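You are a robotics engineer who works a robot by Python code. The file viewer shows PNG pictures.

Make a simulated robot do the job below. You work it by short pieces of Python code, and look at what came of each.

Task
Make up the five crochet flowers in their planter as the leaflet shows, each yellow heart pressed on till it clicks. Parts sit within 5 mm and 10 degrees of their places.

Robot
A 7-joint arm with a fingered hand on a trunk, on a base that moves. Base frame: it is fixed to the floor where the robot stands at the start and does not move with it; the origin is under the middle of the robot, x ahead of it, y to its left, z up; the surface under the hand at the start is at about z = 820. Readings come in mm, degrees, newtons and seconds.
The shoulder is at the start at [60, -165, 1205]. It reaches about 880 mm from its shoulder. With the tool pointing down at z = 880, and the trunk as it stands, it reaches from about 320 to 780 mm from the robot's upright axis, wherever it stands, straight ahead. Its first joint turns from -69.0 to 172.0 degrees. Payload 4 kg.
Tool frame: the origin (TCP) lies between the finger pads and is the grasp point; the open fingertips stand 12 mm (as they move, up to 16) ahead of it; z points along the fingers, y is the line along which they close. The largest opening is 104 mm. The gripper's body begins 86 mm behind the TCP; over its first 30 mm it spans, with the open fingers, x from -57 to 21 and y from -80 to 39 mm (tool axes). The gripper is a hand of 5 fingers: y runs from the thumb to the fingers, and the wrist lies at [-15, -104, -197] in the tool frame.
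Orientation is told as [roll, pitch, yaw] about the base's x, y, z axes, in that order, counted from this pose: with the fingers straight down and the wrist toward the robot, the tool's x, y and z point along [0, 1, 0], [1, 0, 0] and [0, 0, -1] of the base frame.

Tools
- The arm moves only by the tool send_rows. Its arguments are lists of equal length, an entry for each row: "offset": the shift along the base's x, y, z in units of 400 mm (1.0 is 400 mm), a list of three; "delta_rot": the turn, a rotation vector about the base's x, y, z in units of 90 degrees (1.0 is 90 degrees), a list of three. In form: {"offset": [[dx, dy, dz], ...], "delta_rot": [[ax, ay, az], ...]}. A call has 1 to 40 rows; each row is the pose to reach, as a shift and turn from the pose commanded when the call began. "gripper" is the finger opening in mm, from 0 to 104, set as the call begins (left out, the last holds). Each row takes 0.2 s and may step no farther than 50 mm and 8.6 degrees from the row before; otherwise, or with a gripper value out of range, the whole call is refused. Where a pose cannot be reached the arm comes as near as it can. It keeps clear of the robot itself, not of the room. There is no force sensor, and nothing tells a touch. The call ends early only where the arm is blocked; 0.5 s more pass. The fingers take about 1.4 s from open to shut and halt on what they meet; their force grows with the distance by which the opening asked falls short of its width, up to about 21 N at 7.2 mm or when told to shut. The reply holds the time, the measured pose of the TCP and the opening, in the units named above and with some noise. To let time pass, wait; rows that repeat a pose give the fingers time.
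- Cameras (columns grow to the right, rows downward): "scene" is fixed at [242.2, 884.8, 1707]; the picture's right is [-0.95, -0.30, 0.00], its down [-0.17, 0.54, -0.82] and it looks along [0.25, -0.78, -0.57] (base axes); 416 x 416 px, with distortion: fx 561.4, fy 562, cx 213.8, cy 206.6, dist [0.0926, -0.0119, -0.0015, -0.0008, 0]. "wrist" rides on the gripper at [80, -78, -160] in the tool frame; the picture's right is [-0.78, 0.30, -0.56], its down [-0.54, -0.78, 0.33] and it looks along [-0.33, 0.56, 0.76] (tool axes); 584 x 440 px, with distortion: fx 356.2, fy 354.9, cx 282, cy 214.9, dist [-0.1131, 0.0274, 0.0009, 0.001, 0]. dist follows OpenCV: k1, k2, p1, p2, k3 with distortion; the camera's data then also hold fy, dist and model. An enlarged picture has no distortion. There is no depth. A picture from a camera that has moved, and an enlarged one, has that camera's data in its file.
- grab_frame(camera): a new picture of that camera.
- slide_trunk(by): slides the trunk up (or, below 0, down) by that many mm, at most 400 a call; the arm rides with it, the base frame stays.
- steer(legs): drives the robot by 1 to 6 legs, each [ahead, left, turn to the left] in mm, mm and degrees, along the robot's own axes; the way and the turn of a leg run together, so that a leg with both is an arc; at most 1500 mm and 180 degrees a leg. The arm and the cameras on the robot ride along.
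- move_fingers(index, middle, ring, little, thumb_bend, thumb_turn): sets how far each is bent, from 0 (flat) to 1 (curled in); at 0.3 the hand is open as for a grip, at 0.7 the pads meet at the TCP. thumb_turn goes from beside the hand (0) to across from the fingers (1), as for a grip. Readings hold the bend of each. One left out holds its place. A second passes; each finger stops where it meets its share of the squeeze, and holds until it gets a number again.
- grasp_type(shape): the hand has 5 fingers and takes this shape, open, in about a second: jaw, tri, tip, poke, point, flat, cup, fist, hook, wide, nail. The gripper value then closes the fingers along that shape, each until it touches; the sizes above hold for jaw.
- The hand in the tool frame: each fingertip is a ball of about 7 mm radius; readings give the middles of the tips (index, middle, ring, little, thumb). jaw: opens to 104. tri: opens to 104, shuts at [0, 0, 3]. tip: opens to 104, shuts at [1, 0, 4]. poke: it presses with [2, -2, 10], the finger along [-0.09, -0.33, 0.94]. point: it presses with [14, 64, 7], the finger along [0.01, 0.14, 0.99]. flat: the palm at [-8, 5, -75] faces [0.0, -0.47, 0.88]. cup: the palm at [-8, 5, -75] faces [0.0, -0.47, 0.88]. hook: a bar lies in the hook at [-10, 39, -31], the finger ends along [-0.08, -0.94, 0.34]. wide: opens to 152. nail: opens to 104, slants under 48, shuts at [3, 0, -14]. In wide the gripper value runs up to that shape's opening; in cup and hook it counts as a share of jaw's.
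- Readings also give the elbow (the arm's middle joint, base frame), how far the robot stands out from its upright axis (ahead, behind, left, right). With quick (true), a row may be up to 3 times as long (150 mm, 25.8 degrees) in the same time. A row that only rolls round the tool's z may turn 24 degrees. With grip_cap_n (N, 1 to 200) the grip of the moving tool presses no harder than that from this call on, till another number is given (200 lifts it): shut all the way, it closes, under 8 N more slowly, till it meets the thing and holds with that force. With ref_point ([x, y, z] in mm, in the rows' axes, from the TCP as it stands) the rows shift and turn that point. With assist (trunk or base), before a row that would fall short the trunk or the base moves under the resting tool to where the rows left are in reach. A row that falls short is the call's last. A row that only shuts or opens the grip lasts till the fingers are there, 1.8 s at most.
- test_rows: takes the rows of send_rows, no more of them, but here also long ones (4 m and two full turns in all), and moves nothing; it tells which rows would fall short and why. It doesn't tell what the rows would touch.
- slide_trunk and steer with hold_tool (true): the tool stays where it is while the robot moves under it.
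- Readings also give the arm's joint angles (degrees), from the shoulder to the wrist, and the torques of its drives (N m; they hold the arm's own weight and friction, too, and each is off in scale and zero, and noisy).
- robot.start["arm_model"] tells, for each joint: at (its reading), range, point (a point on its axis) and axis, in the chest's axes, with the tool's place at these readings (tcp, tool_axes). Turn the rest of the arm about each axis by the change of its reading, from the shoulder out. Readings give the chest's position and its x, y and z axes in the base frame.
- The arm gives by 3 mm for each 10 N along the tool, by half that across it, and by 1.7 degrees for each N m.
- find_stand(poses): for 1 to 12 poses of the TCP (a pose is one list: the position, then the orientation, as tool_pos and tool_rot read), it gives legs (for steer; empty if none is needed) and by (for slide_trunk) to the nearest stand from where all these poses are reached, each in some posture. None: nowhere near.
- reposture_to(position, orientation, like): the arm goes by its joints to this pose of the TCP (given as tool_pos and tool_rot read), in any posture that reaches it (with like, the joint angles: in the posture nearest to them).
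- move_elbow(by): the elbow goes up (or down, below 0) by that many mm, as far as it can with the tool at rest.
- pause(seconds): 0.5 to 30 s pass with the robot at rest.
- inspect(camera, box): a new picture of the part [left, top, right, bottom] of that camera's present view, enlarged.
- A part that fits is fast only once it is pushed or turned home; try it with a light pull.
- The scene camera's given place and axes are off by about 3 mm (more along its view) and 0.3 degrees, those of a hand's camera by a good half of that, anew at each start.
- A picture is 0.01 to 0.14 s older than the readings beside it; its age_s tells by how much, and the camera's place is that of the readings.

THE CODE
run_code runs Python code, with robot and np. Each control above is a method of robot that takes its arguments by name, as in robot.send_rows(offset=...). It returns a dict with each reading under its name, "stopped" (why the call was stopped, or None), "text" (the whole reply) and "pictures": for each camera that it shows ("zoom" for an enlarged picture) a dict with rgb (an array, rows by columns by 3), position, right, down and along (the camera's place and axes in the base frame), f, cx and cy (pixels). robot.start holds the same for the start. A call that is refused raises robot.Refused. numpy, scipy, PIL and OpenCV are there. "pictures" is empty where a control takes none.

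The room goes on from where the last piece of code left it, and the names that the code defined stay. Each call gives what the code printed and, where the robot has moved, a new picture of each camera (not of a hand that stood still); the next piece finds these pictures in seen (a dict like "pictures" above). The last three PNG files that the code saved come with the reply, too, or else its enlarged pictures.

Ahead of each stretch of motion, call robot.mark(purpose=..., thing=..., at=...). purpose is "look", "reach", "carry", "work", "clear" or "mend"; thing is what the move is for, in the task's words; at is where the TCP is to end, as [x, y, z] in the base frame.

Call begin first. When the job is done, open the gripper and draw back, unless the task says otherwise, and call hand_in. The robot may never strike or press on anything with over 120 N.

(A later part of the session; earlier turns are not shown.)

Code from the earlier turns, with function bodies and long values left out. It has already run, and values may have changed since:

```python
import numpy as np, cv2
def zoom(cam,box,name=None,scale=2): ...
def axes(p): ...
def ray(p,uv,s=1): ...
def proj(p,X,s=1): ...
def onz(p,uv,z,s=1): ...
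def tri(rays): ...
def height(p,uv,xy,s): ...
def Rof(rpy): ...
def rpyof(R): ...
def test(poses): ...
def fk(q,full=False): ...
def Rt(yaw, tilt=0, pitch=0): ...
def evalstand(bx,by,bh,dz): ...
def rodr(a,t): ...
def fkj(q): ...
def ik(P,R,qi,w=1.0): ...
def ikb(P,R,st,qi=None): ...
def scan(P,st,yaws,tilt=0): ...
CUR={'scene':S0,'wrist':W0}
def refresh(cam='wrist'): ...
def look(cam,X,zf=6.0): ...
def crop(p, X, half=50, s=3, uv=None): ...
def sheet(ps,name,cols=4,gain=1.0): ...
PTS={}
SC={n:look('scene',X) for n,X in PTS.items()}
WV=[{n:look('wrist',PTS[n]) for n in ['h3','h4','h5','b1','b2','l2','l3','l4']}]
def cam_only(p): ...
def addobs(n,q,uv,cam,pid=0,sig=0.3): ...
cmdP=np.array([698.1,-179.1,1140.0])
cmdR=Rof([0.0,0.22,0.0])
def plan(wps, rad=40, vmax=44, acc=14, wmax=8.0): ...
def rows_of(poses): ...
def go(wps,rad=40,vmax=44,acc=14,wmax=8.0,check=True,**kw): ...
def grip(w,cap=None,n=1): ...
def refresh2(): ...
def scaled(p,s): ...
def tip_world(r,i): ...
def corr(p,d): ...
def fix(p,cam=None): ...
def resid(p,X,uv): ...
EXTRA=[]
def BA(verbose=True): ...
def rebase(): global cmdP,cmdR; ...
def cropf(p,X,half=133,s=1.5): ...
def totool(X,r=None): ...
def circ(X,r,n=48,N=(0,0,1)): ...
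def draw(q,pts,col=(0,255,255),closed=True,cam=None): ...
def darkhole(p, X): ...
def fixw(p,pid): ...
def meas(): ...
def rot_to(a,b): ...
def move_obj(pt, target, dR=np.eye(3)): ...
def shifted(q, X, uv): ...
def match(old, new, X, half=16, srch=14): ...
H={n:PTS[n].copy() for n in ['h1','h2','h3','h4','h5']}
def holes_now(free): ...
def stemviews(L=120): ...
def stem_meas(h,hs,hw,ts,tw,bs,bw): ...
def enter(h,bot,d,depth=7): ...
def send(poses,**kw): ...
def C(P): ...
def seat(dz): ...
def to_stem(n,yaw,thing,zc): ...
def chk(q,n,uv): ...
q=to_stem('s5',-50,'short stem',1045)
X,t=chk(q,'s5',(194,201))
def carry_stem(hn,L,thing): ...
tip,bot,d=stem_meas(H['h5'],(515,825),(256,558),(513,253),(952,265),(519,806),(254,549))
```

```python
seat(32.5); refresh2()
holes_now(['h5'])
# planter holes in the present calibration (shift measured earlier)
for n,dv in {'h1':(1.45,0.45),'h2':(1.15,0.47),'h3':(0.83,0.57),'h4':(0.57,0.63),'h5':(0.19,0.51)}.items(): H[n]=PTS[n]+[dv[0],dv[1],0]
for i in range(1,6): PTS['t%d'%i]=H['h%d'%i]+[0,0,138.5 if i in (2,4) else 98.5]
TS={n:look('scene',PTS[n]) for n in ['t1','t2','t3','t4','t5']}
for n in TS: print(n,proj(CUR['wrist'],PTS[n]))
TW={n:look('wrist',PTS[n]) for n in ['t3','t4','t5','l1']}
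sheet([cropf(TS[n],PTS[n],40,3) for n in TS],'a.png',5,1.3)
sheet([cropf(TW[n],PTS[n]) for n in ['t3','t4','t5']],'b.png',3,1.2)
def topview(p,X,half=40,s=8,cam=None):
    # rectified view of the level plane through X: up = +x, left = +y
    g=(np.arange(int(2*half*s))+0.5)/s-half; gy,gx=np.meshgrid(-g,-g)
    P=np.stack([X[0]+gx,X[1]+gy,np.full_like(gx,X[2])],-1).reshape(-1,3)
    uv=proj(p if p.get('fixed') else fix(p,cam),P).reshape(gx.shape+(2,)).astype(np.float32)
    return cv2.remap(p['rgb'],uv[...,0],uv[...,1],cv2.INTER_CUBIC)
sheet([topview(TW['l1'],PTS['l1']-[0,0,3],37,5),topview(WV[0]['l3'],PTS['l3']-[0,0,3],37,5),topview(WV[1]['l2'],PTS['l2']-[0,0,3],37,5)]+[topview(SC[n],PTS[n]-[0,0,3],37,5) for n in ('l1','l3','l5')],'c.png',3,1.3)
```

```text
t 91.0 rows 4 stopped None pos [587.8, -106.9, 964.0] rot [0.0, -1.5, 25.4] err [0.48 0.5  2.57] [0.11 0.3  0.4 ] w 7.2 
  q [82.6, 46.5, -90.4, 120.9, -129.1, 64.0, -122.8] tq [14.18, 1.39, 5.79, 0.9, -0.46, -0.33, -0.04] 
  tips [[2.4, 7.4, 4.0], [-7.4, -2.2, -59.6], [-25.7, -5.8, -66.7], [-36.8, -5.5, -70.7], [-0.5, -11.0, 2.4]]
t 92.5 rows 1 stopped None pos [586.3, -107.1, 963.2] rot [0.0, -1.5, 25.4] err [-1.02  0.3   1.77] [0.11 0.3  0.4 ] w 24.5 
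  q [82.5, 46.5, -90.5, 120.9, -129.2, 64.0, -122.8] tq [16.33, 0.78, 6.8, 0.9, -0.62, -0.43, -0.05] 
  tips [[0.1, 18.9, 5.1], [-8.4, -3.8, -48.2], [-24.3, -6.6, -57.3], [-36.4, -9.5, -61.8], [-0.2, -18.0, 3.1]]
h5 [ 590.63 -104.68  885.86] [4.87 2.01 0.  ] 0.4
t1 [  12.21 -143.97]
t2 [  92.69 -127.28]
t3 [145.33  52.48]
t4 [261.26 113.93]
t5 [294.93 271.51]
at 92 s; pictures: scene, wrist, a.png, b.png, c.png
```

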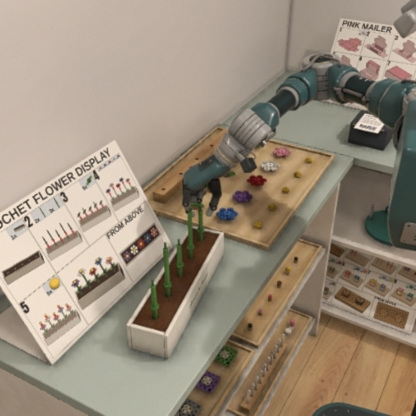

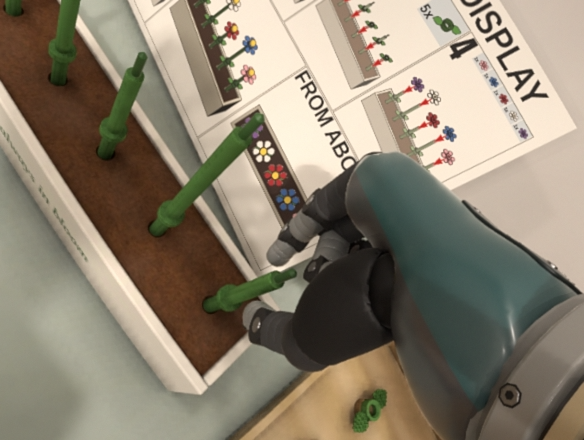

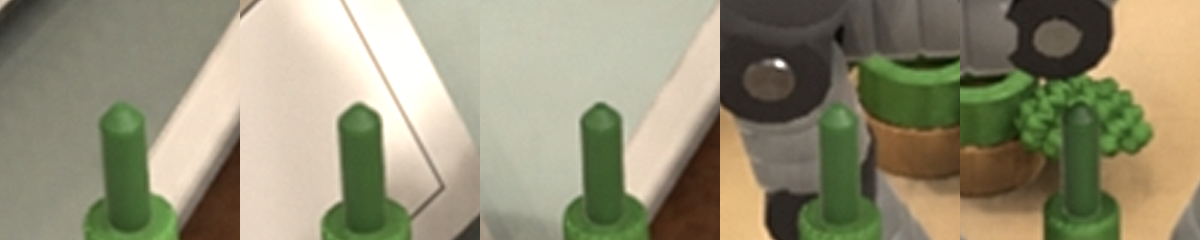

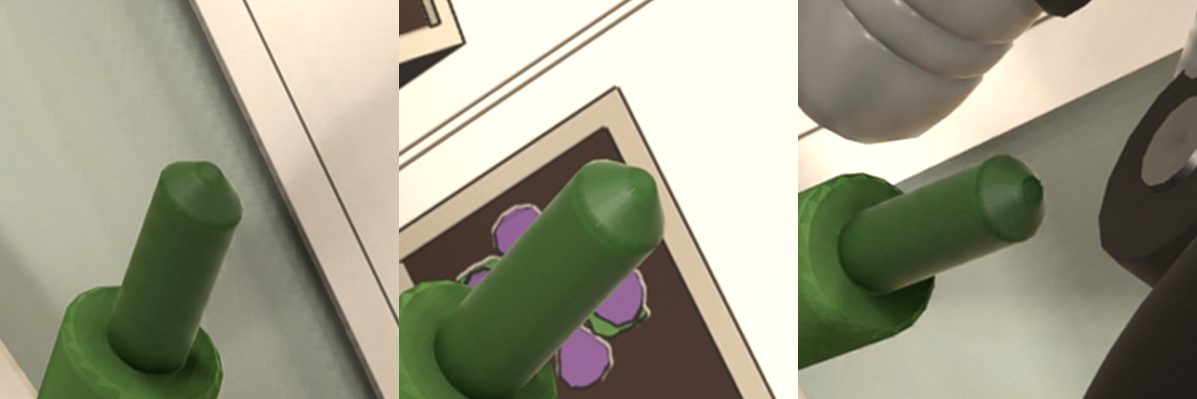

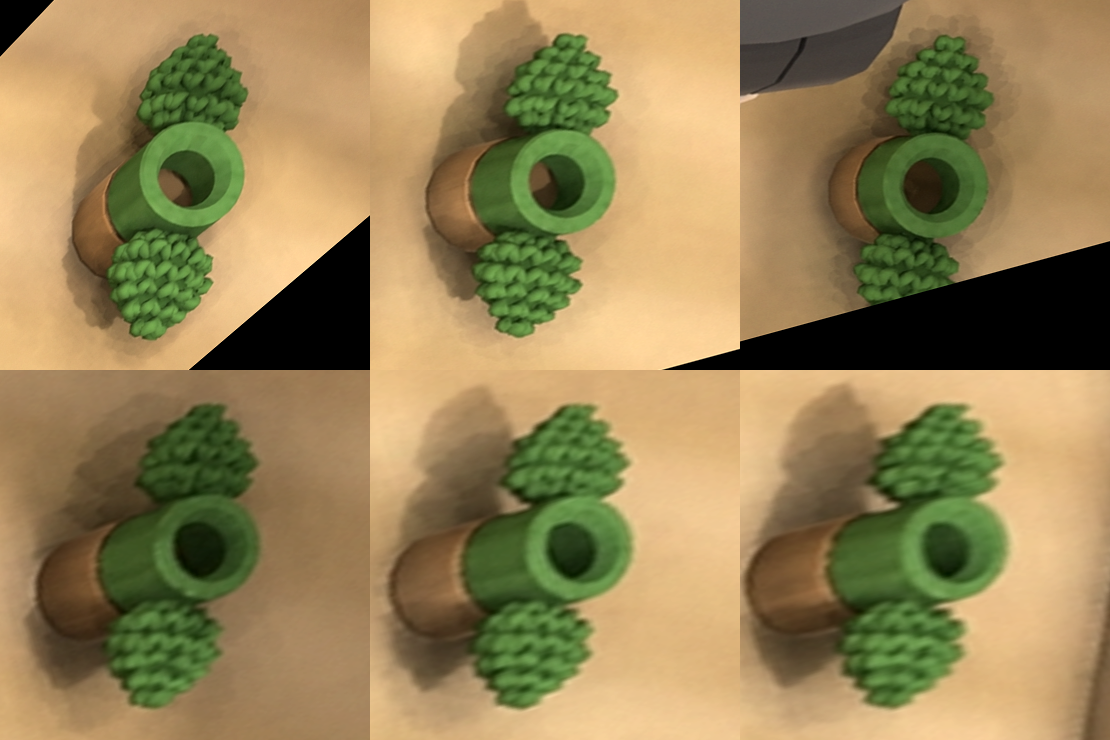

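```python
for n,uv in {'t1':(121,103),'t2':(119,103),'t3':(119,104),'t4':(118,104),'t5':(121,104)}.items(): addobs(n,cropf(TS[n],PTS[n],40,3),uv,'scene')
for n,uv in {'t3':(208,174),'t4':(236,180),'t5':(233,187)}.items(): addobs(n,cropf(TW[n],PTS[n]),uv,'wrist',11,0.2)
EXTRA.append(lambda P:(lambda z:(z-z.mean())/0.15)(np.array([P['t1'][2],P['t2'][2]-40,P['t3'][2],P['t4'][2]-40,P['t5'][2]])))
BA()
st=(84.4,-70,0,0)
for i in range(1,6):
    t=PTS['t%d'%i]
    for y in (-131.4,48.6):
        print(i,y,[('%d'%m if e<2 else 'X') for dz in (20,-55) for q,e,m in [ikb(t+[0,0,dz],Rt(y),st)]],end=' | ')
    q,e,m=ikb(PTS['l%d'%i],Rt(-100.7),st); print('leaf',e<2,int(m))
```

```text
known [-0.25 -0.11]
  known [-0.72 -1.98]
  known [-1.1   0.36]
  known [ 0.79 -0.89]
  known [-0.56  0.62]
  known [ 0.3  -0.06]
  known [ 0.06 -1.3 ]
  known [1.17 1.43]
  known [1.41 1.79]
cost 54.052147327496115 n 76
scene [-0.08 -0.14  1.   -0.01  0.05 -0.11] wrist [ 1.41 -0.27 -1.27  0.27  0.08  0.23] [0.53 0.5  0.95 0.09 0.09 0.08]
pose 0 [ 0.11  0.05  0.02 -0.03  0.06 -0.01]
pose 1 [-0.02 -0.18 -0.03  0.06 -0.02 -0.04]
pose 2 [-0.31 -0.14  0.1   0.05 -0.05  0.07]
pose 3 [-0.03  0.66 -0.07 -0.09  0.01 -0.01]
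pose 4 [-0.05  0.14 -0.01 -0.04 -0.02  0.01]
pose 5 [-0.42 -0.24 -0.19  0.04 -0.09  0.02]
pose 6 [ 0.32 -0.07  0.14  0.01  0.05 -0.  ]
pose 7 [ 0.15 -0.19  0.02  0.03  0.03 -0.01]
pose 8 [ 0.02 -0.11  0.02  0.02  0.   -0.  ]
pose 9 [ 0.24  0.05 -0.02 -0.01  0.04 -0.01]
pose 10 [ 0.05  0.02 -0.   -0.    0.01 -0.  ]
pose 11 [-0.02  0.02 -0.01 -0.01 -0.    0.02]
b1 [ 573.86 -285.4   846.14] [0.7  1.05 1.17]
b2 [ 556.72 -378.72  846.14] [0.71 1.5  1.18]
b3 [ 539.23 -472.1   846.14] [0.67 1.62 1.18]
b4 [ 521.88 -565.46  846.14] [0.64 1.75 1.18]
b5 [ 504.4  -658.68  846.14] [0.64 1.91 1.18]
h1 [591.67 157.35 885.94] [0.98 0.73 0.89]
h2 [590.29  91.24 885.93] [0.93 0.75 0.89]
h3 [588.79  25.27 885.94] [0.87 0.75 0.89]
h4 [587.3  -40.58 885.92] [0.82 0.76 0.89]
h5 [ 585.82 -106.62  885.92] [0.76 0.75 0.89]
l1 [ 672.  -303.3  847.1] [0.8  1.1  0.88]
l2 [ 654.77 -396.86  847.11] [0.62 0.88 0.87]
l3 [ 637.41 -490.13  847.09] [0.59 0.95 0.87]
l4 [ 620.18 -583.5   847.1 ] [0.62 1.22 0.88]
l5 [ 602.51 -676.36  847.1 ] [0.61 1.31 0.88]
s1 [ 770.24 -322.51 1016.  ] [0.57 0.82 0.64]
s2 [ 752.92 -415.68 1016.07] [0.53 0.82 0.64]
s3 [ 735.6  -508.85  976.48] [0.55 0.98 0.78]
s4 [ 717.9  -601.62  976.54] [0.51 1.05 0.79]
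s5 [ 700.84 -695.42  976.51] [0.49 1.02 0.79]
t1 [593.24 157.24 986.66] [0.91 0.86 0.68]
t2 [ 591.73   91.2  1026.66] [0.83 0.86 0.68]
t3 [589.57  25.86 986.66] [0.75 0.74 0.67]
t4 [ 588.2   -40.52 1026.64] [0.67 0.65 0.66]
t5 [ 586.36 -106.4   986.67] [0.63 0.65 0.67]
1 -131.4 ['X', 'X'] | 1 48.6 ['28', '27'] | leaf True 18
2 -131.4 ['X', 'X'] | 2 48.6 ['33', '37'] | leaf True 21
3 -131.4 ['1', '5'] | 3 48.6 ['31', '35'] | leaf True 21
4 -131.4 ['4', '7'] | 4 48.6 ['21', '25'] | leaf True 30
5 -131.4 ['9', '13'] | 5 48.6 ['13', '17'] | leaf True 38
at 92 s; pictures: none, as the robot has not moved
```

```python
OFF=np.array([0.5,-0.7,2.3])
l=PTS['l1']; robot.mark(purpose='reach',thing='leaves',at=[l[0],l[1],845])
r=go([(cmdP+[0,0,52],cmdR),([625,-215,1015],Rt(-20)),(C([l[0],l[1],930]),Rt(-95)),(C([l[0],l[1],875]),Rt(-100.7))],rad=[20,60,30])
r=robot.grasp_type(shape='tri'); LAST=r; print(r['fingertips'])
refresh2()
p=look('wrist',l,5); q=cropf(p,l,160,2); draw(q,circ(l,10.4)); draw(q,circ(l-[0,0,11],10.4)); sheet([q],'a.png')
sheet([scaled(look('scene',np.array(LAST['tool_pos'])+[0,0,40],3),2)],'b.png')
```

```text
t 97.2 rows 20 stopped None pos [672.7, -302.9, 873.8] rot [-0.4, 0.2, -100.6] err [ 1.2 -0.3  1.1] [0.27 0.36 0.1 ] w 24.4 
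  q [84.3, 31.0, -103.7, 74.1, -111.2, 103.3, -34.9] tq [20.15, 0.52, 5.41, -0.27, -0.51, 0.51, -0.03] 
  tips [[0.1, 18.9, 5.1], [-8.4, -3.8, -48.2], [-25.2, -6.8, -55.1], [-35.4, -7.3, -61.6], [0.3, -19.8, 1.9]]
[[7.8, 57.5, 3.2], [-8.8, 54.1, 5.8], [-25.2, -6.8, -55.1], [-35.4, -7.3, -61.6], [-0.3, -58.9, 2.2]]
at 100 s; pictures: scene, wrist, a.png, b.png
```

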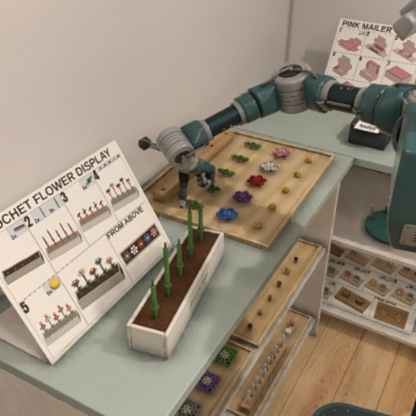

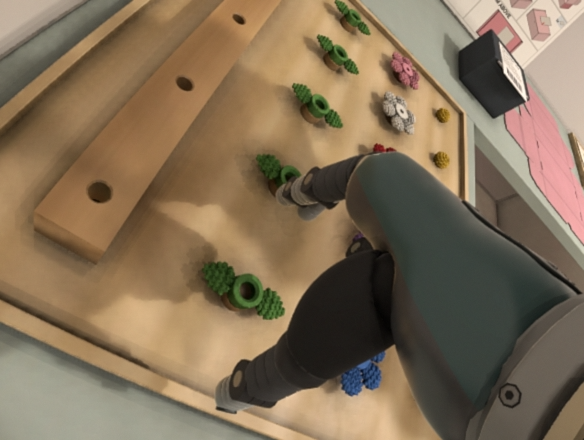

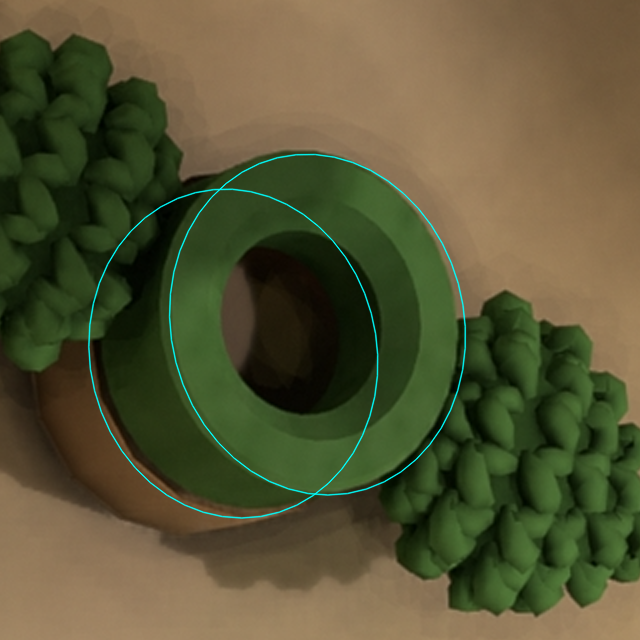

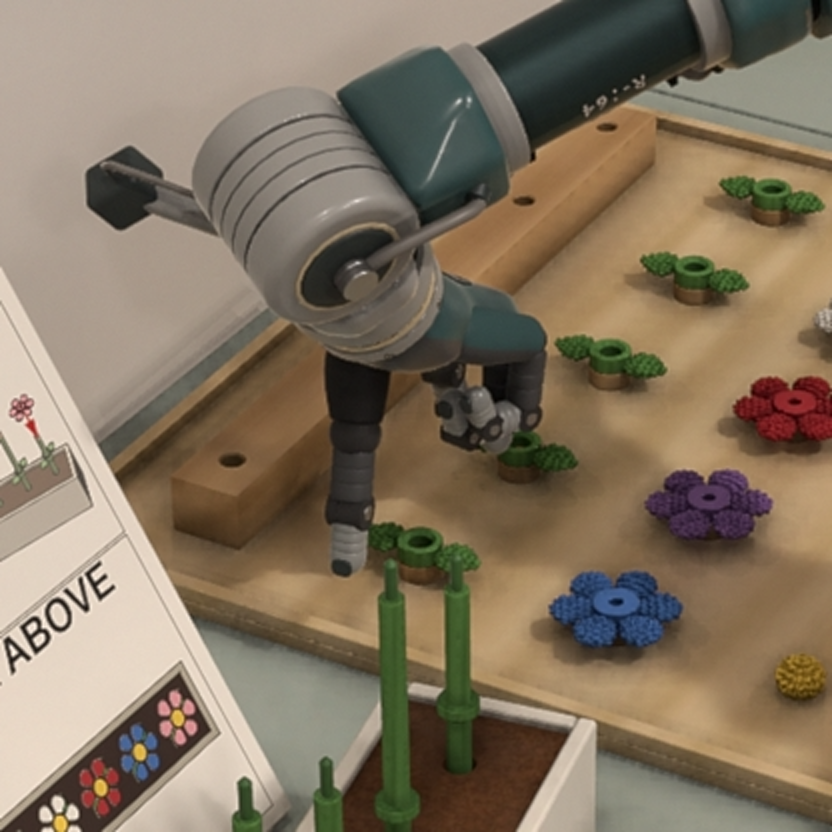

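```python
addobs('l1',q,(313,321),'wrist',12,0.2)
def leafT(n): 
    l=PTS[n]; return np.array([l[0],l[1],845.5])-Rt(-100.7)@np.array([0.3,0,0])
T=leafT('l1')
r=go([(C(T),Rt(-100.7))],gripper=36,vmax=14,acc=8)
refresh2()
def ringview(X,name='a.png',N=(0,0,1)):
    p=look('wrist',X,4); q=cropf(p,X,190,2); draw(q,circ(X,10.4,N=N)); draw(q,circ(X,7.4,N=N)); sheet([q],name,gain=1.4); print('ring in tool',totool(X)); return q
q=ringview(PTS['l1'])
```

```text
t 104.3 rows 4 stopped None pos [673.7, -303.4, 846.0] rot [-0.4, 0.2, -100.6] err [ 2.5  -0.85  2.8 ] [0.27 0.36 0.1 ] w 35.9 
  q [81.7, 29.8, -104.4, 71.6, -112.3, 100.6, -34.8] tq [20.88, 1.08, 5.37, -0.24, -0.51, 0.59, -0.06] 
  tips [[9.2, 25.1, 4.3], [-9.7, 25.3, 3.9], [-25.2, -6.8, -55.1], [-35.4, -7.3, -61.6], [-0.5, -25.0, 3.1]]
ring in tool [-1.7   0.21 -1.09]
at 104 s; pictures: scene, wrist, a.png
```

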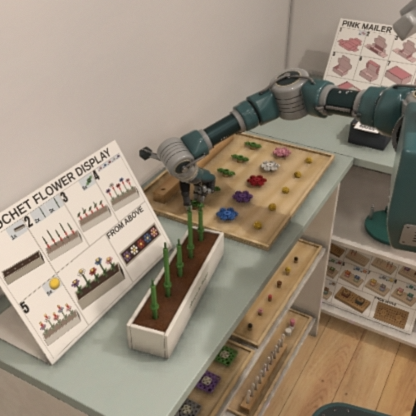

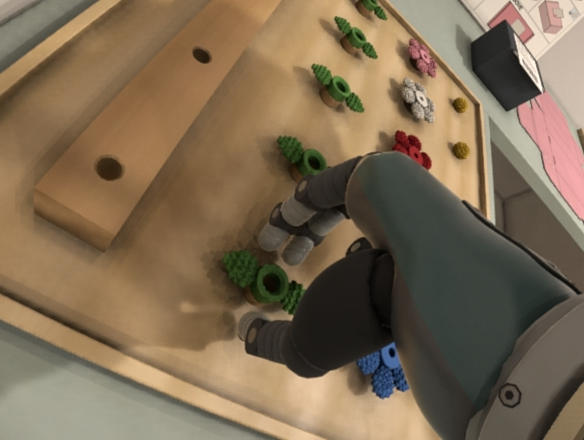

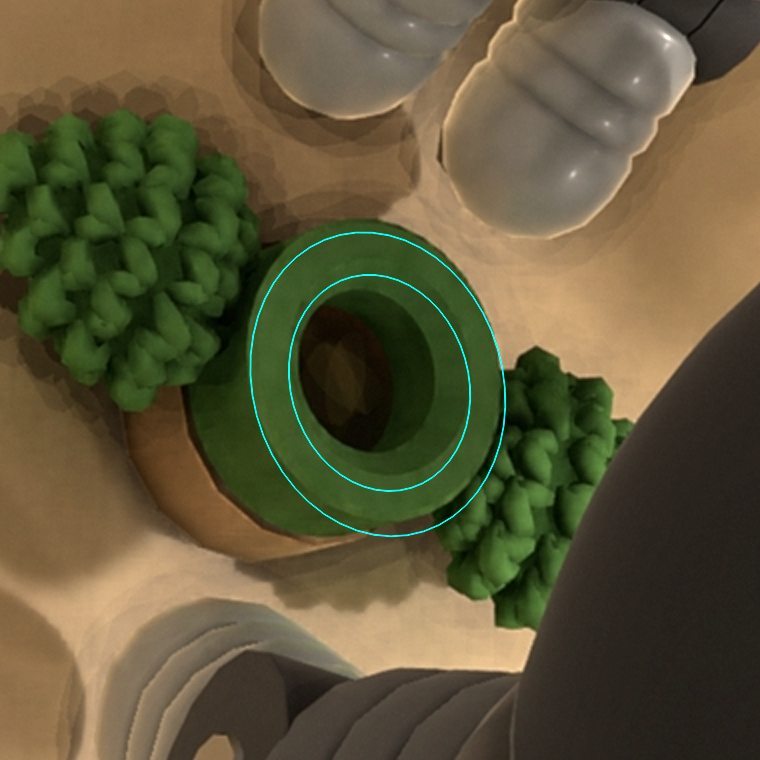

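```python
addobs('l1',q,(374,371),'wrist',13,0.2)
r=grip(0,cap=6); refresh2(); q=ringview(PTS['l1'])
```

```text
t 105.6 rows 1 stopped None pos [673.7, -303.6, 846.2] rot [-0.4, 0.1, -100.6] err [ 2.5  -1.05  3.  ] [0.17 0.37 0.1 ] w 13.5 
  q [81.7, 29.8, -104.4, 71.6, -112.3, 100.7, -34.8] tq [20.33, 0.28, 5.14, -0.15, -0.45, 0.39, -0.06] 
  tips [[8.8, 12.4, 4.4], [-8.8, 13.4, 3.5], [-24.9, -6.5, -55.8], [-37.0, -7.7, -63.1], [0.4, -15.9, 2.3]]
ring in tool [-1.73  0.02 -0.89]
at 106 s; pictures: scene, wrist, a.png
```

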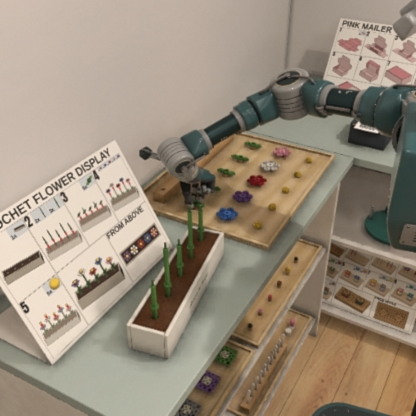

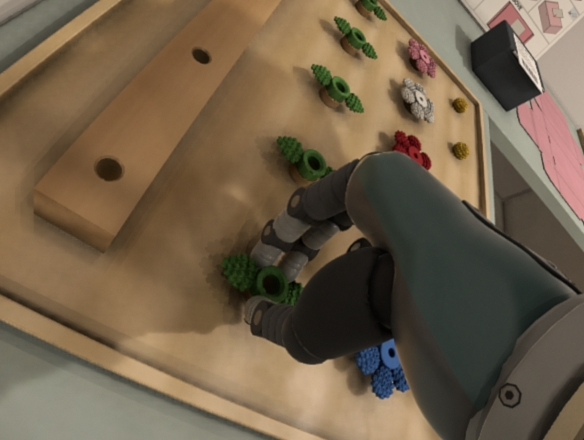

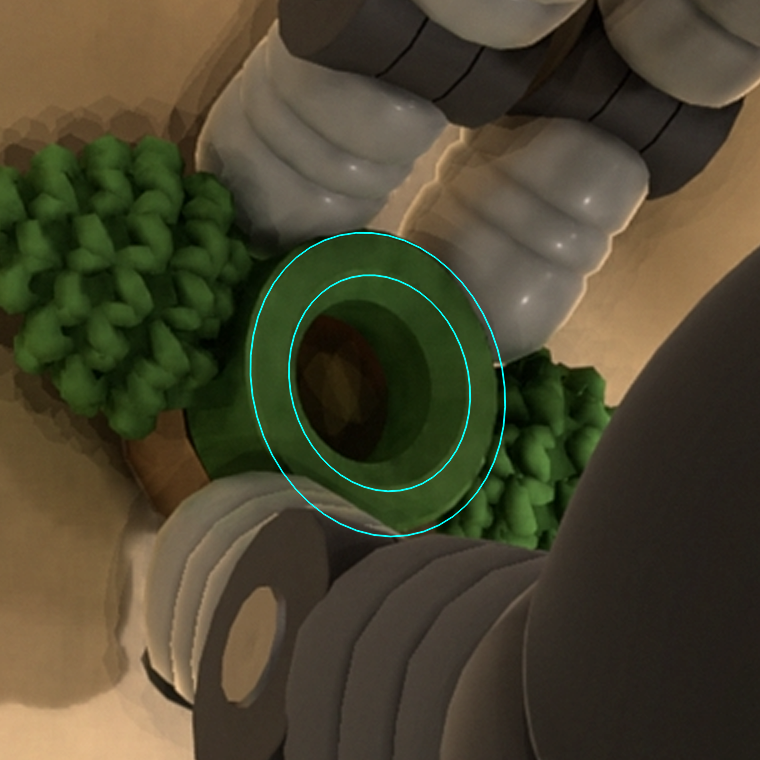

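```python
ROW=np.degrees(np.arctan2(*(PTS['t5']-PTS['t1'])[[1,0]])); print(ROW)
def pair(X,zs=6,zw=4.5):
    a=look('scene',X,zs); b=look('wrist',X,zw)
    return fix(cropf(a,X,100,4)),fix(cropf(b,X,200,2))
def show(A,B,gain=1.3): sheet([A,B],'a.png',gain=gain)
def ring_overlay(A,B,rt,t):
    P,R=meas(); X=P+R@np.array(rt); N=-R[:,2]
    for q in (A,B): draw(q,circ(X,10.4,N=N)); draw(q,t,(255,0,0))
    print('ring top',X,'tip',t,'diff',X-t); return X
RT=np.array([-0.9,0.1,-0.9])
t=PTS['t5']; R=Rt(ROW+50-90); T=t+[0,0,15]-R@[RT[0],RT[1],0]
robot.mark(purpose='carry',thing='leaves',at=(t-[0,0,43]).tolist())
r=go([(cmdP+[0,0,45],cmdR),([640,-230,1012],Rt(-118)),(C(T+[0,0,12]),R),(C(T),R)],rad=[25,60,12])
refresh2(); A_,B_=pair(t+[0,0,10]); X=ring_overlay(A_,B_,RT,t); show(A_,B_)
```

```text
-91.49378552573437
t 108.1 rows 10 stopped None pos [587.9, -107.6, 1003.2] rot [-0.2, 0.1, -131.4] err [ 1.3  -1.38  3.83] [0.21 0.08 0.09] w 14.0 
  q [108.5, 8.2, -120.0, 75.6, -58.3, 106.3, 9.1] tq [20.81, 1.95, 5.23, -1.88, 0.11, 0.68, -0.05] 
  tips [[9.0, 12.6, 4.7], [-8.9, 12.6, 4.1], [-24.3, -4.9, -63.7], [-36.1, -6.5, -68.8], [1.1, -15.9, 2.8]]
ring top [ 587.16 -107.08 1004.1 ] tip [ 586.36 -106.4   986.67] diff [ 0.8  -0.68 17.43]
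at 108 s; pictures: scene, wrist, a.png
```

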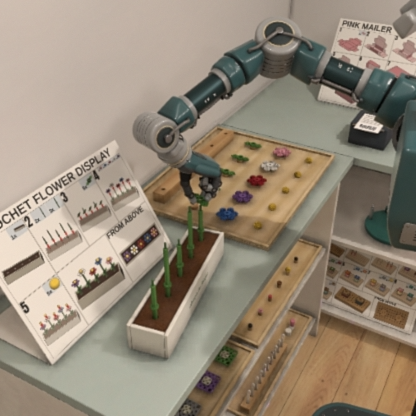

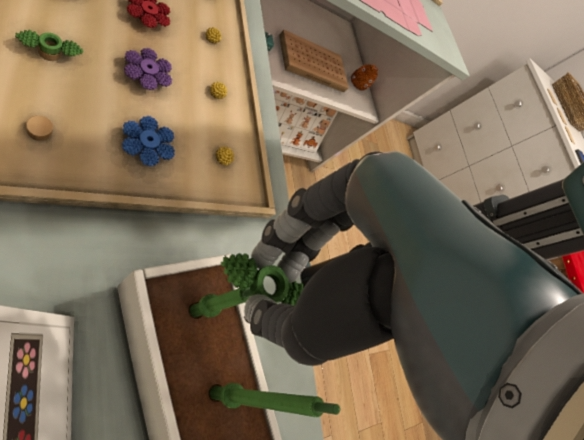

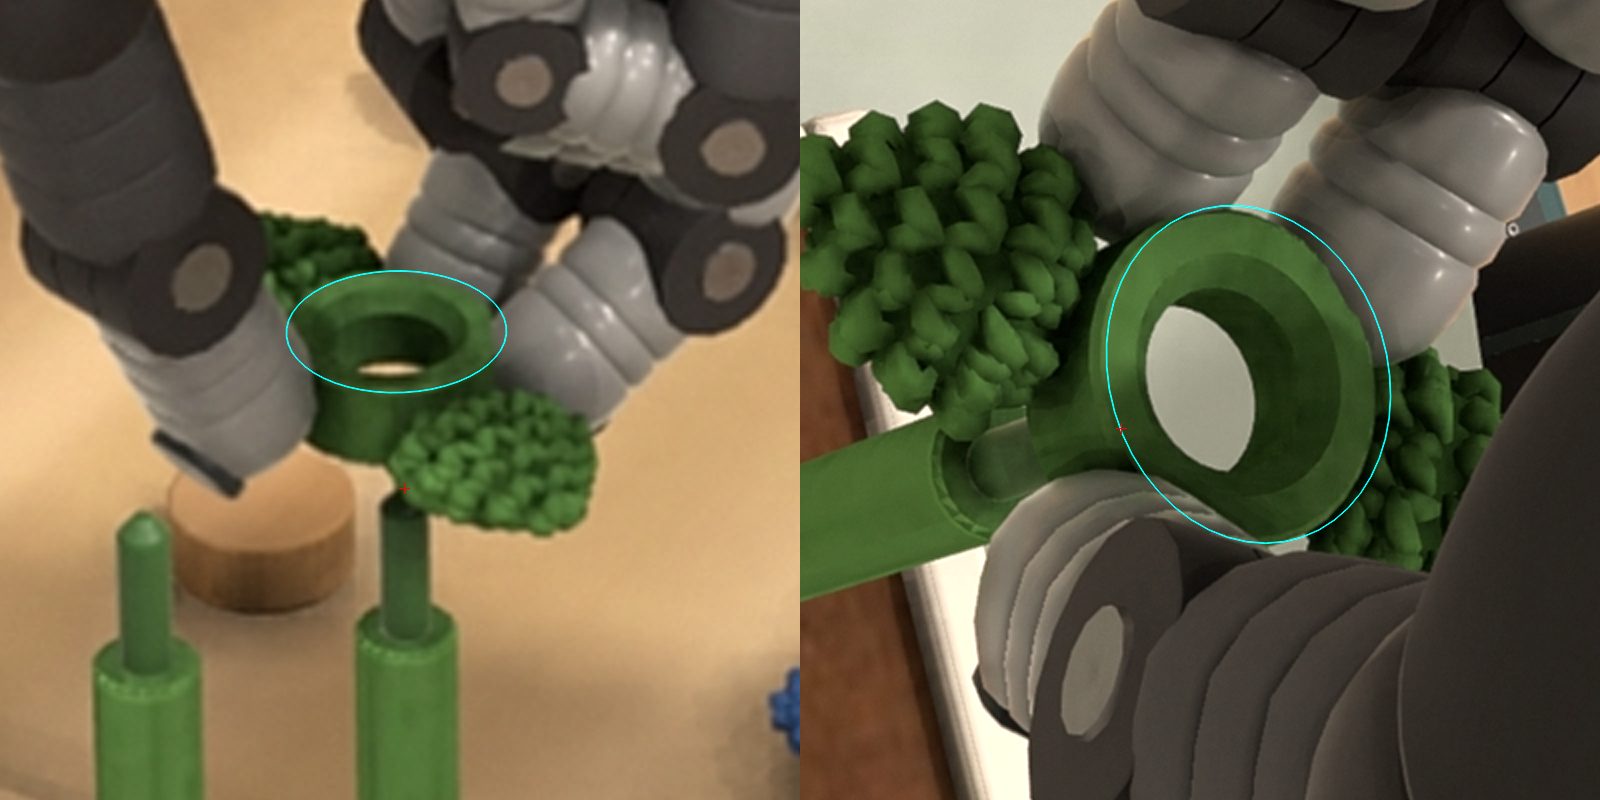

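```python
V14={n:look('wrist',PTS[n]) for n in ['t4','b1','b2','l2','e1','e2']}
sheet([cropf(V14[n],PTS[n]) for n in V14],'b.png',3,1.2)
def slide(t,X,depth):
    P,R=meas(); dxy=np.r_[(t-X)[:2],0]; P1=cmdP+dxy
    z=lambda zz: np.array([P1[0],P1[1],zz-(P-cmdP)[2]])
    go([(z(t[2]+6),cmdR,8),(z(t[2]-16),cmdR,8),(z(t[2]-depth),cmdR,14)],rad=3,acc=8)
    refresh2()
slide(t,X,42)
A_,B_=pair(t+[0,0,-45],5,3.5); show(A_,B_)
```

```text
t 109.9 rows 7 stopped None pos [586.8, -105.2, 944.1] rot [-0.3, 0.0, -131.3] err [0.99 0.34 3.25] [0.2  0.23 0.19] w 14.0 
  q [102.5, 7.0, -121.9, 74.7, -61.7, 101.6, 9.8] tq [20.81, 0.58, 5.12, -1.77, 0.07, 0.68, 0.03] 
  tips [[8.5, 11.7, 3.9], [-8.9, 12.6, 4.1], [-24.3, -4.9, -63.7], [-36.8, -6.7, -68.2], [1.1, -15.9, 2.8]]
at 110 s; pictures: scene, wrist, b.png, a.png
```

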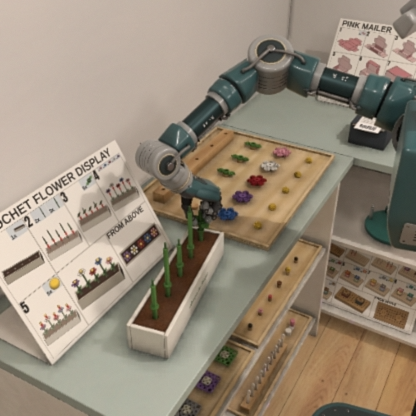

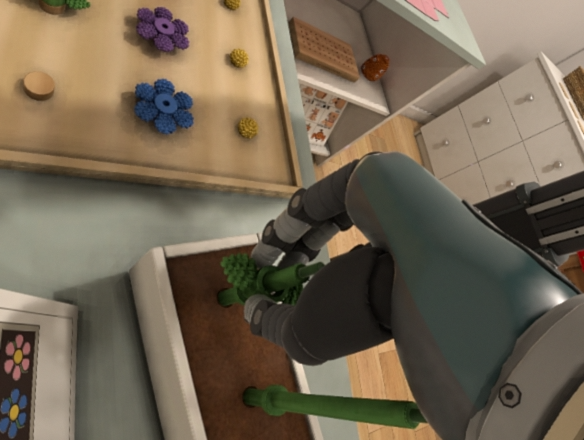

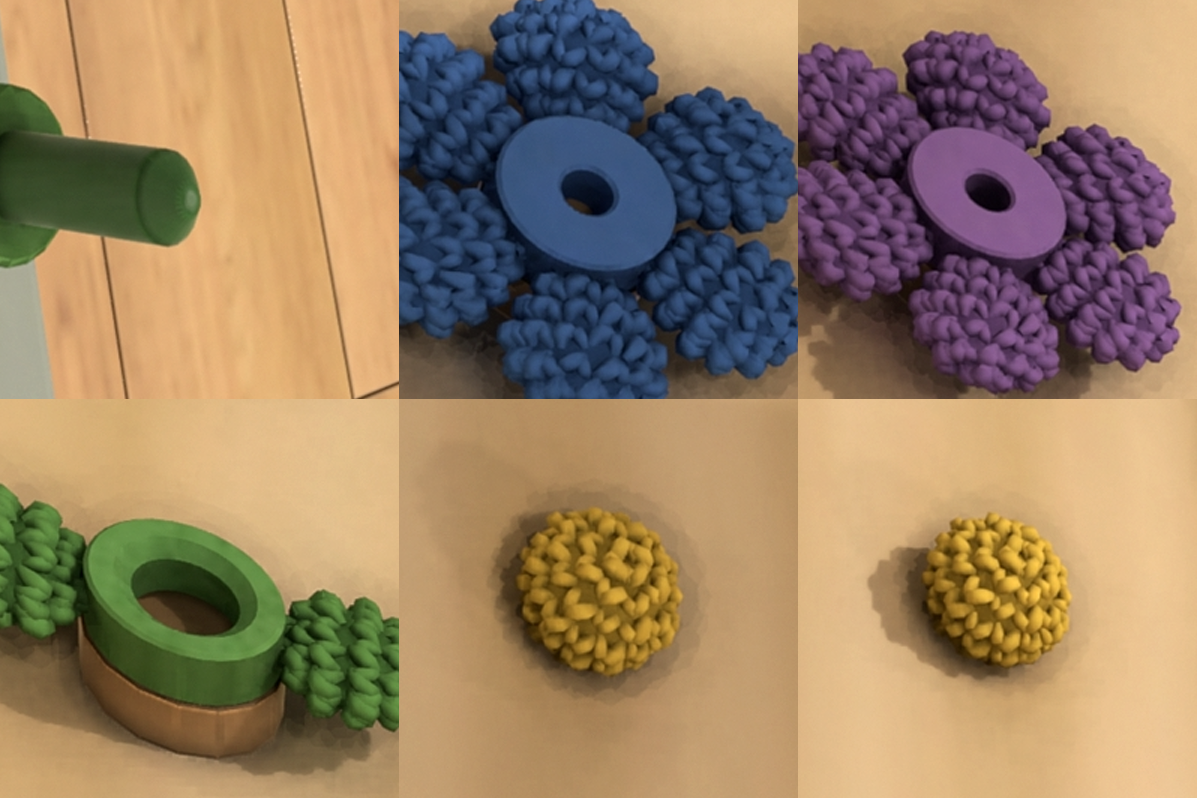

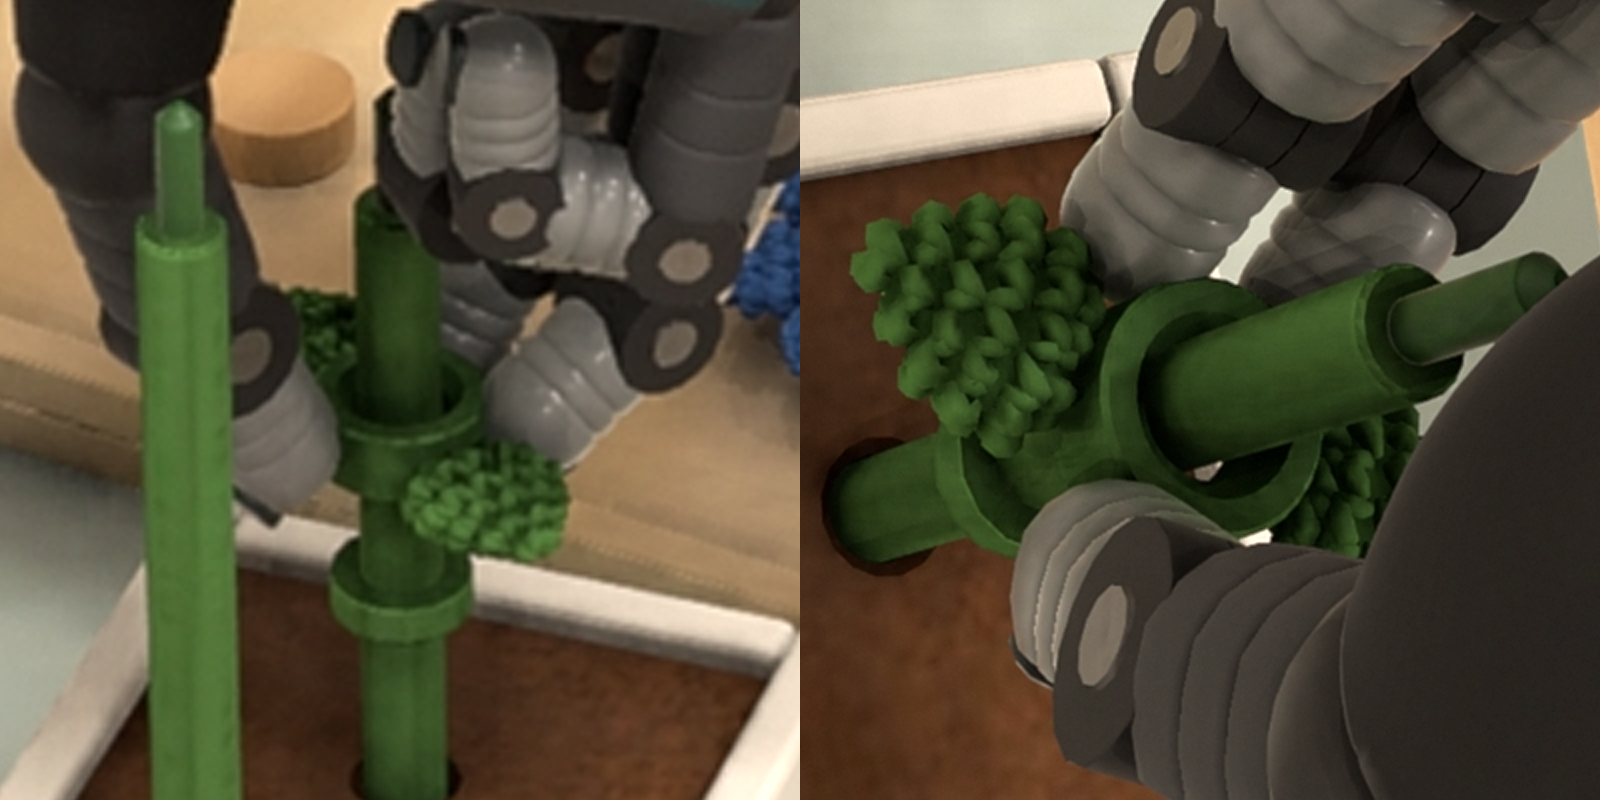

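```python
for n,uv in {'t4':(194,199),'b1':(189,191),'b2':(192,189),'l2':(185,189)}.items(): addobs(n,cropf(V14[n],PTS[n]),uv,'wrist',14,0.25)
a=fix(scaled(look('scene',PTS['t4'],4),2.5))
for dz in (0,10,20,30): draw(a,PTS['t4']+[0,0,dz],(255,0,0))
sheet([a],'a.png',gain=1.4); print(totool(PTS['t4']))
zoom('wrist',[330,290,530,440],'b.png',1.5)
```

```text
[-42.07 -49.52 -82.32]
at 110 s; pictures: a.png, b.png
```

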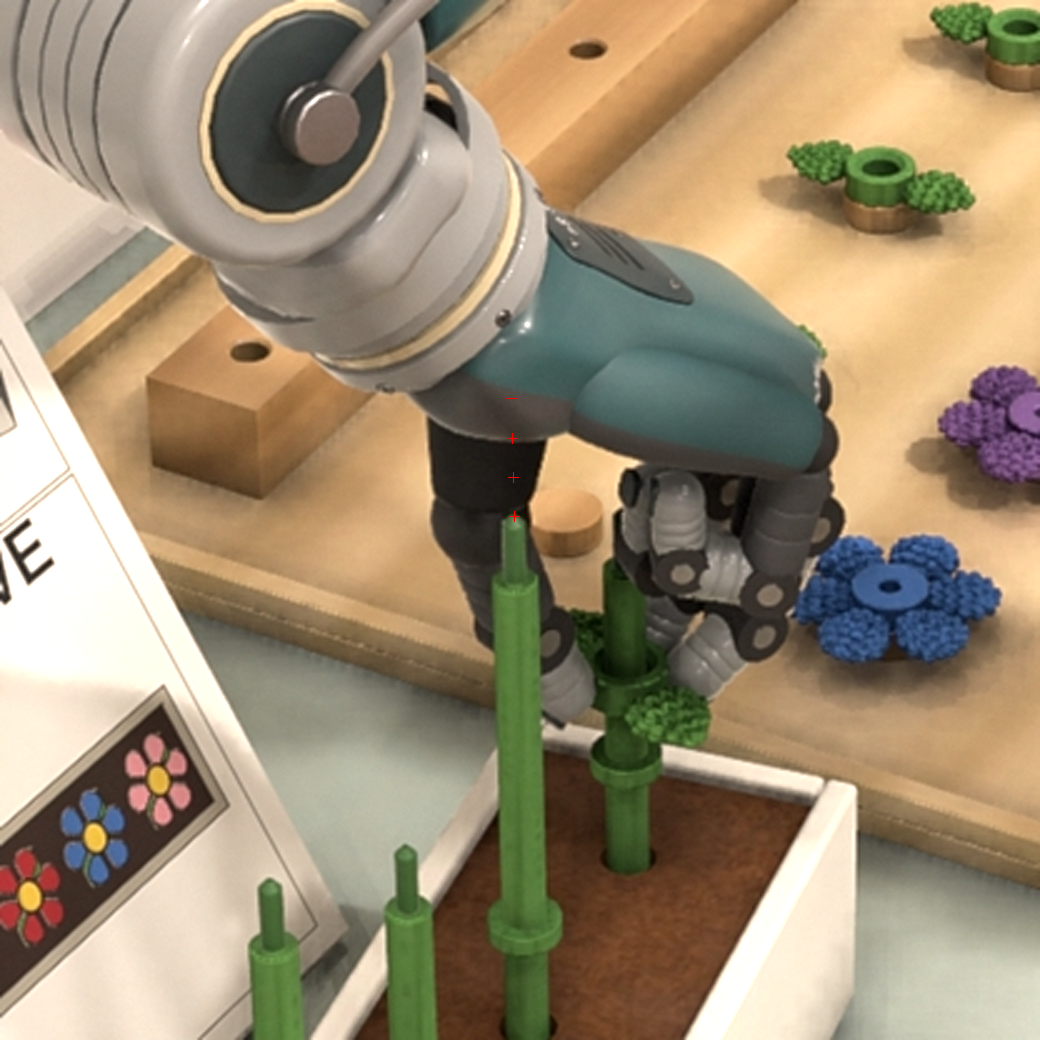

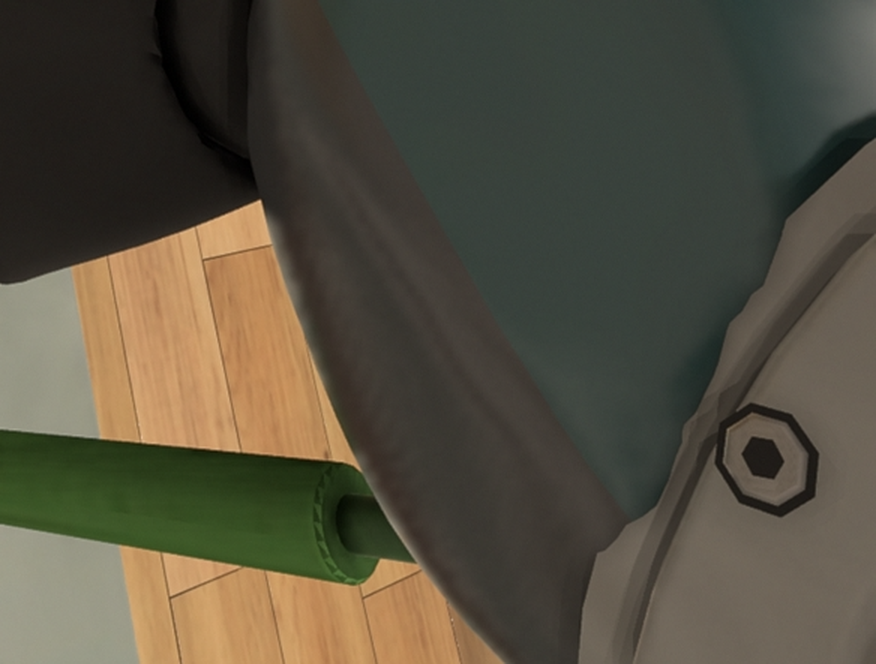

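```python
go([(cmdP+[0,0,-12],cmdR)],acc=8)
robot.mark(purpose='clear',thing='leaves',at=(cmdP+[0,0,80]).tolist())
grip(34); refresh2()
A_,B_=pair(PTS['t5']+[0,0,-55],5,3.5); show(A_,B_)
sheet([topview(look('wrist',PTS['t5']-[0,0,62],3),PTS['t5']-[0,0,62],37,6)],'b.png',gain=1.3)
```

```text
t 110.7 rows 2 stopped None pos [587.3, -105.9, 932.6] rot [-0.2, 0.2, -131.3] err [ 1.49 -0.36  3.75] [0.28 0.02 0.19] w 14.0 
  q [101.4, 6.9, -122.3, 74.3, -62.5, 100.7, 9.8] tq [19.92, 0.56, 4.75, -2.34, 0.07, 0.73, -0.05] 
  tips [[8.5, 11.7, 3.9], [-8.9, 12.6, 4.1], [-24.3, -4.9, -63.7], [-36.8, -6.7, -68.2], [1.1, -15.9, 2.8]]
t 112.4 rows 1 stopped None pos [587.2, -106.0, 932.5] rot [-0.3, 0.1, -131.3] err [ 1.39 -0.46  3.65] [0.27 0.16 0.19] w 33.4 
  q [101.3, 6.8, -122.3, 74.2, -62.5, 100.7, 9.8] tq [20.52, 1.11, 4.95, -1.78, 0.1, 0.73, -0.03] 
  tips [[9.0, 23.5, 3.4], [-9.4, 24.2, 4.5], [-24.0, -7.8, -55.7], [-35.9, -9.5, -62.1], [-0.4, -25.7, 3.1]]
at 112 s; pictures: scene, wrist, a.png, b.png
```

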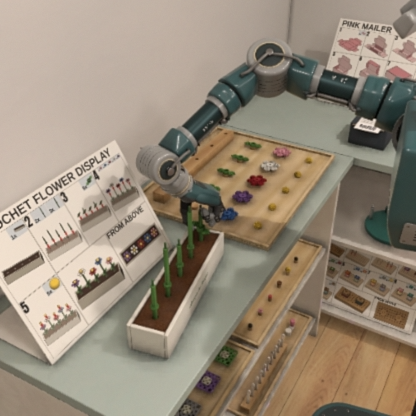

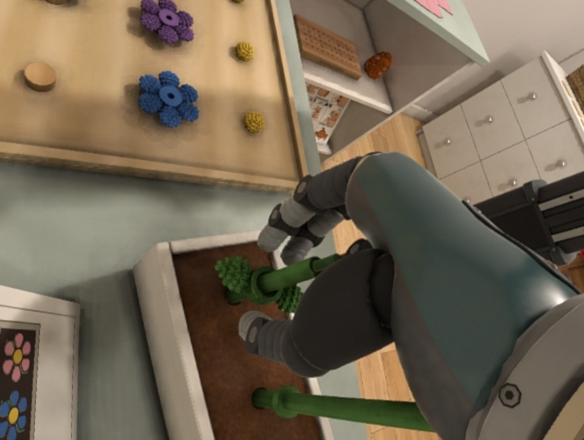

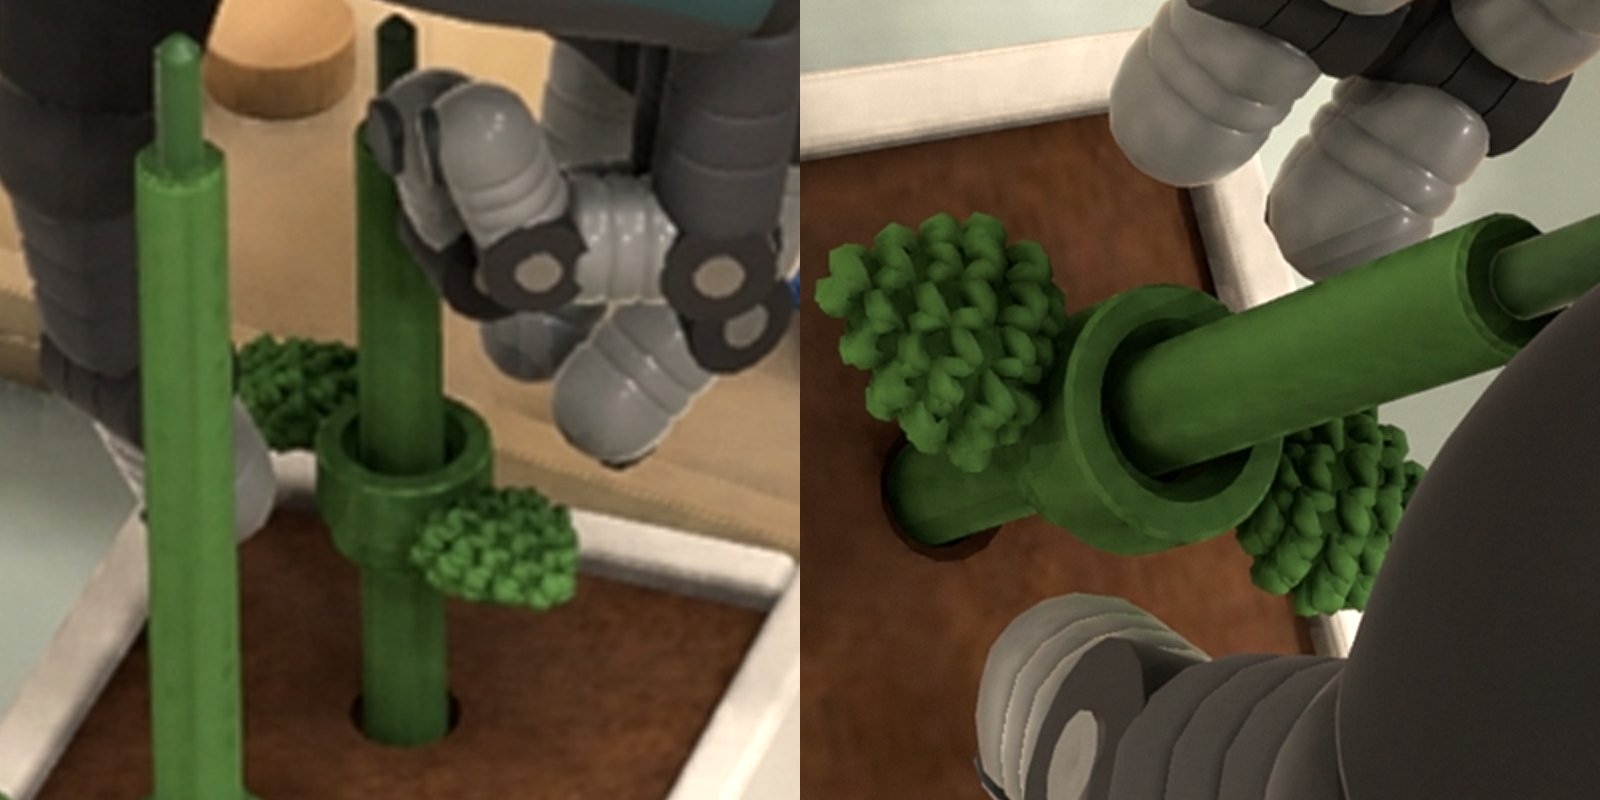

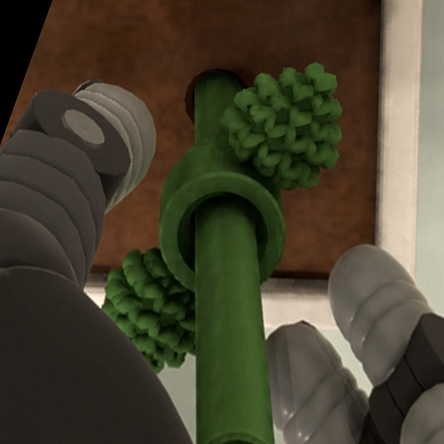

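```python
OFF=np.array([1.2,-0.6,2.6])
def to_leaf(n,ztop):
    T=leafT(n); R=Rt(-100.7); robot.mark(purpose='reach',thing='leaves',at=T.tolist())
    y0=rpyof(cmdR)[2]
    wps=[([cmdP[0],cmdP[1],ztop],cmdR)]
    if cmdP[1]>-70: wps.append(([600,-170,ztop],Rt(y0+(-100.7-y0)*0.4)))
    wps+=[(C(T+[0,25,60]),R),(C(T+[0,0,22]),R),(C(T),R,12)]
    go(wps,rad=[18]+[70]*(len(wps)-4)+[30,10])
    refresh2(); return ringview(PTS[n])
q=to_leaf('l2',1018)
```

```text
t 115.6 rows 14 stopped None pos [654.3, -394.9, 844.6] rot [0.0, 0.1, -100.4] err [1.02 1.3  1.7 ] [ 0.1  -0.02  0.3 ] w 33.6 
  q [93.3, 37.6, -125.6, 76.8, -103.5, 86.7, -36.5] tq [19.68, -0.11, 4.69, -1.38, -0.56, 0.56, -0.02] 
  tips [[9.0, 23.5, 3.4], [-9.4, 24.2, 4.5], [-25.5, -6.3, -54.6], [-35.6, -7.9, -62.4], [-0.4, -25.7, 3.1]]
ring in tool [ 0.82  1.84 -2.51]
at 116 s; pictures: scene, wrist, a.png
```

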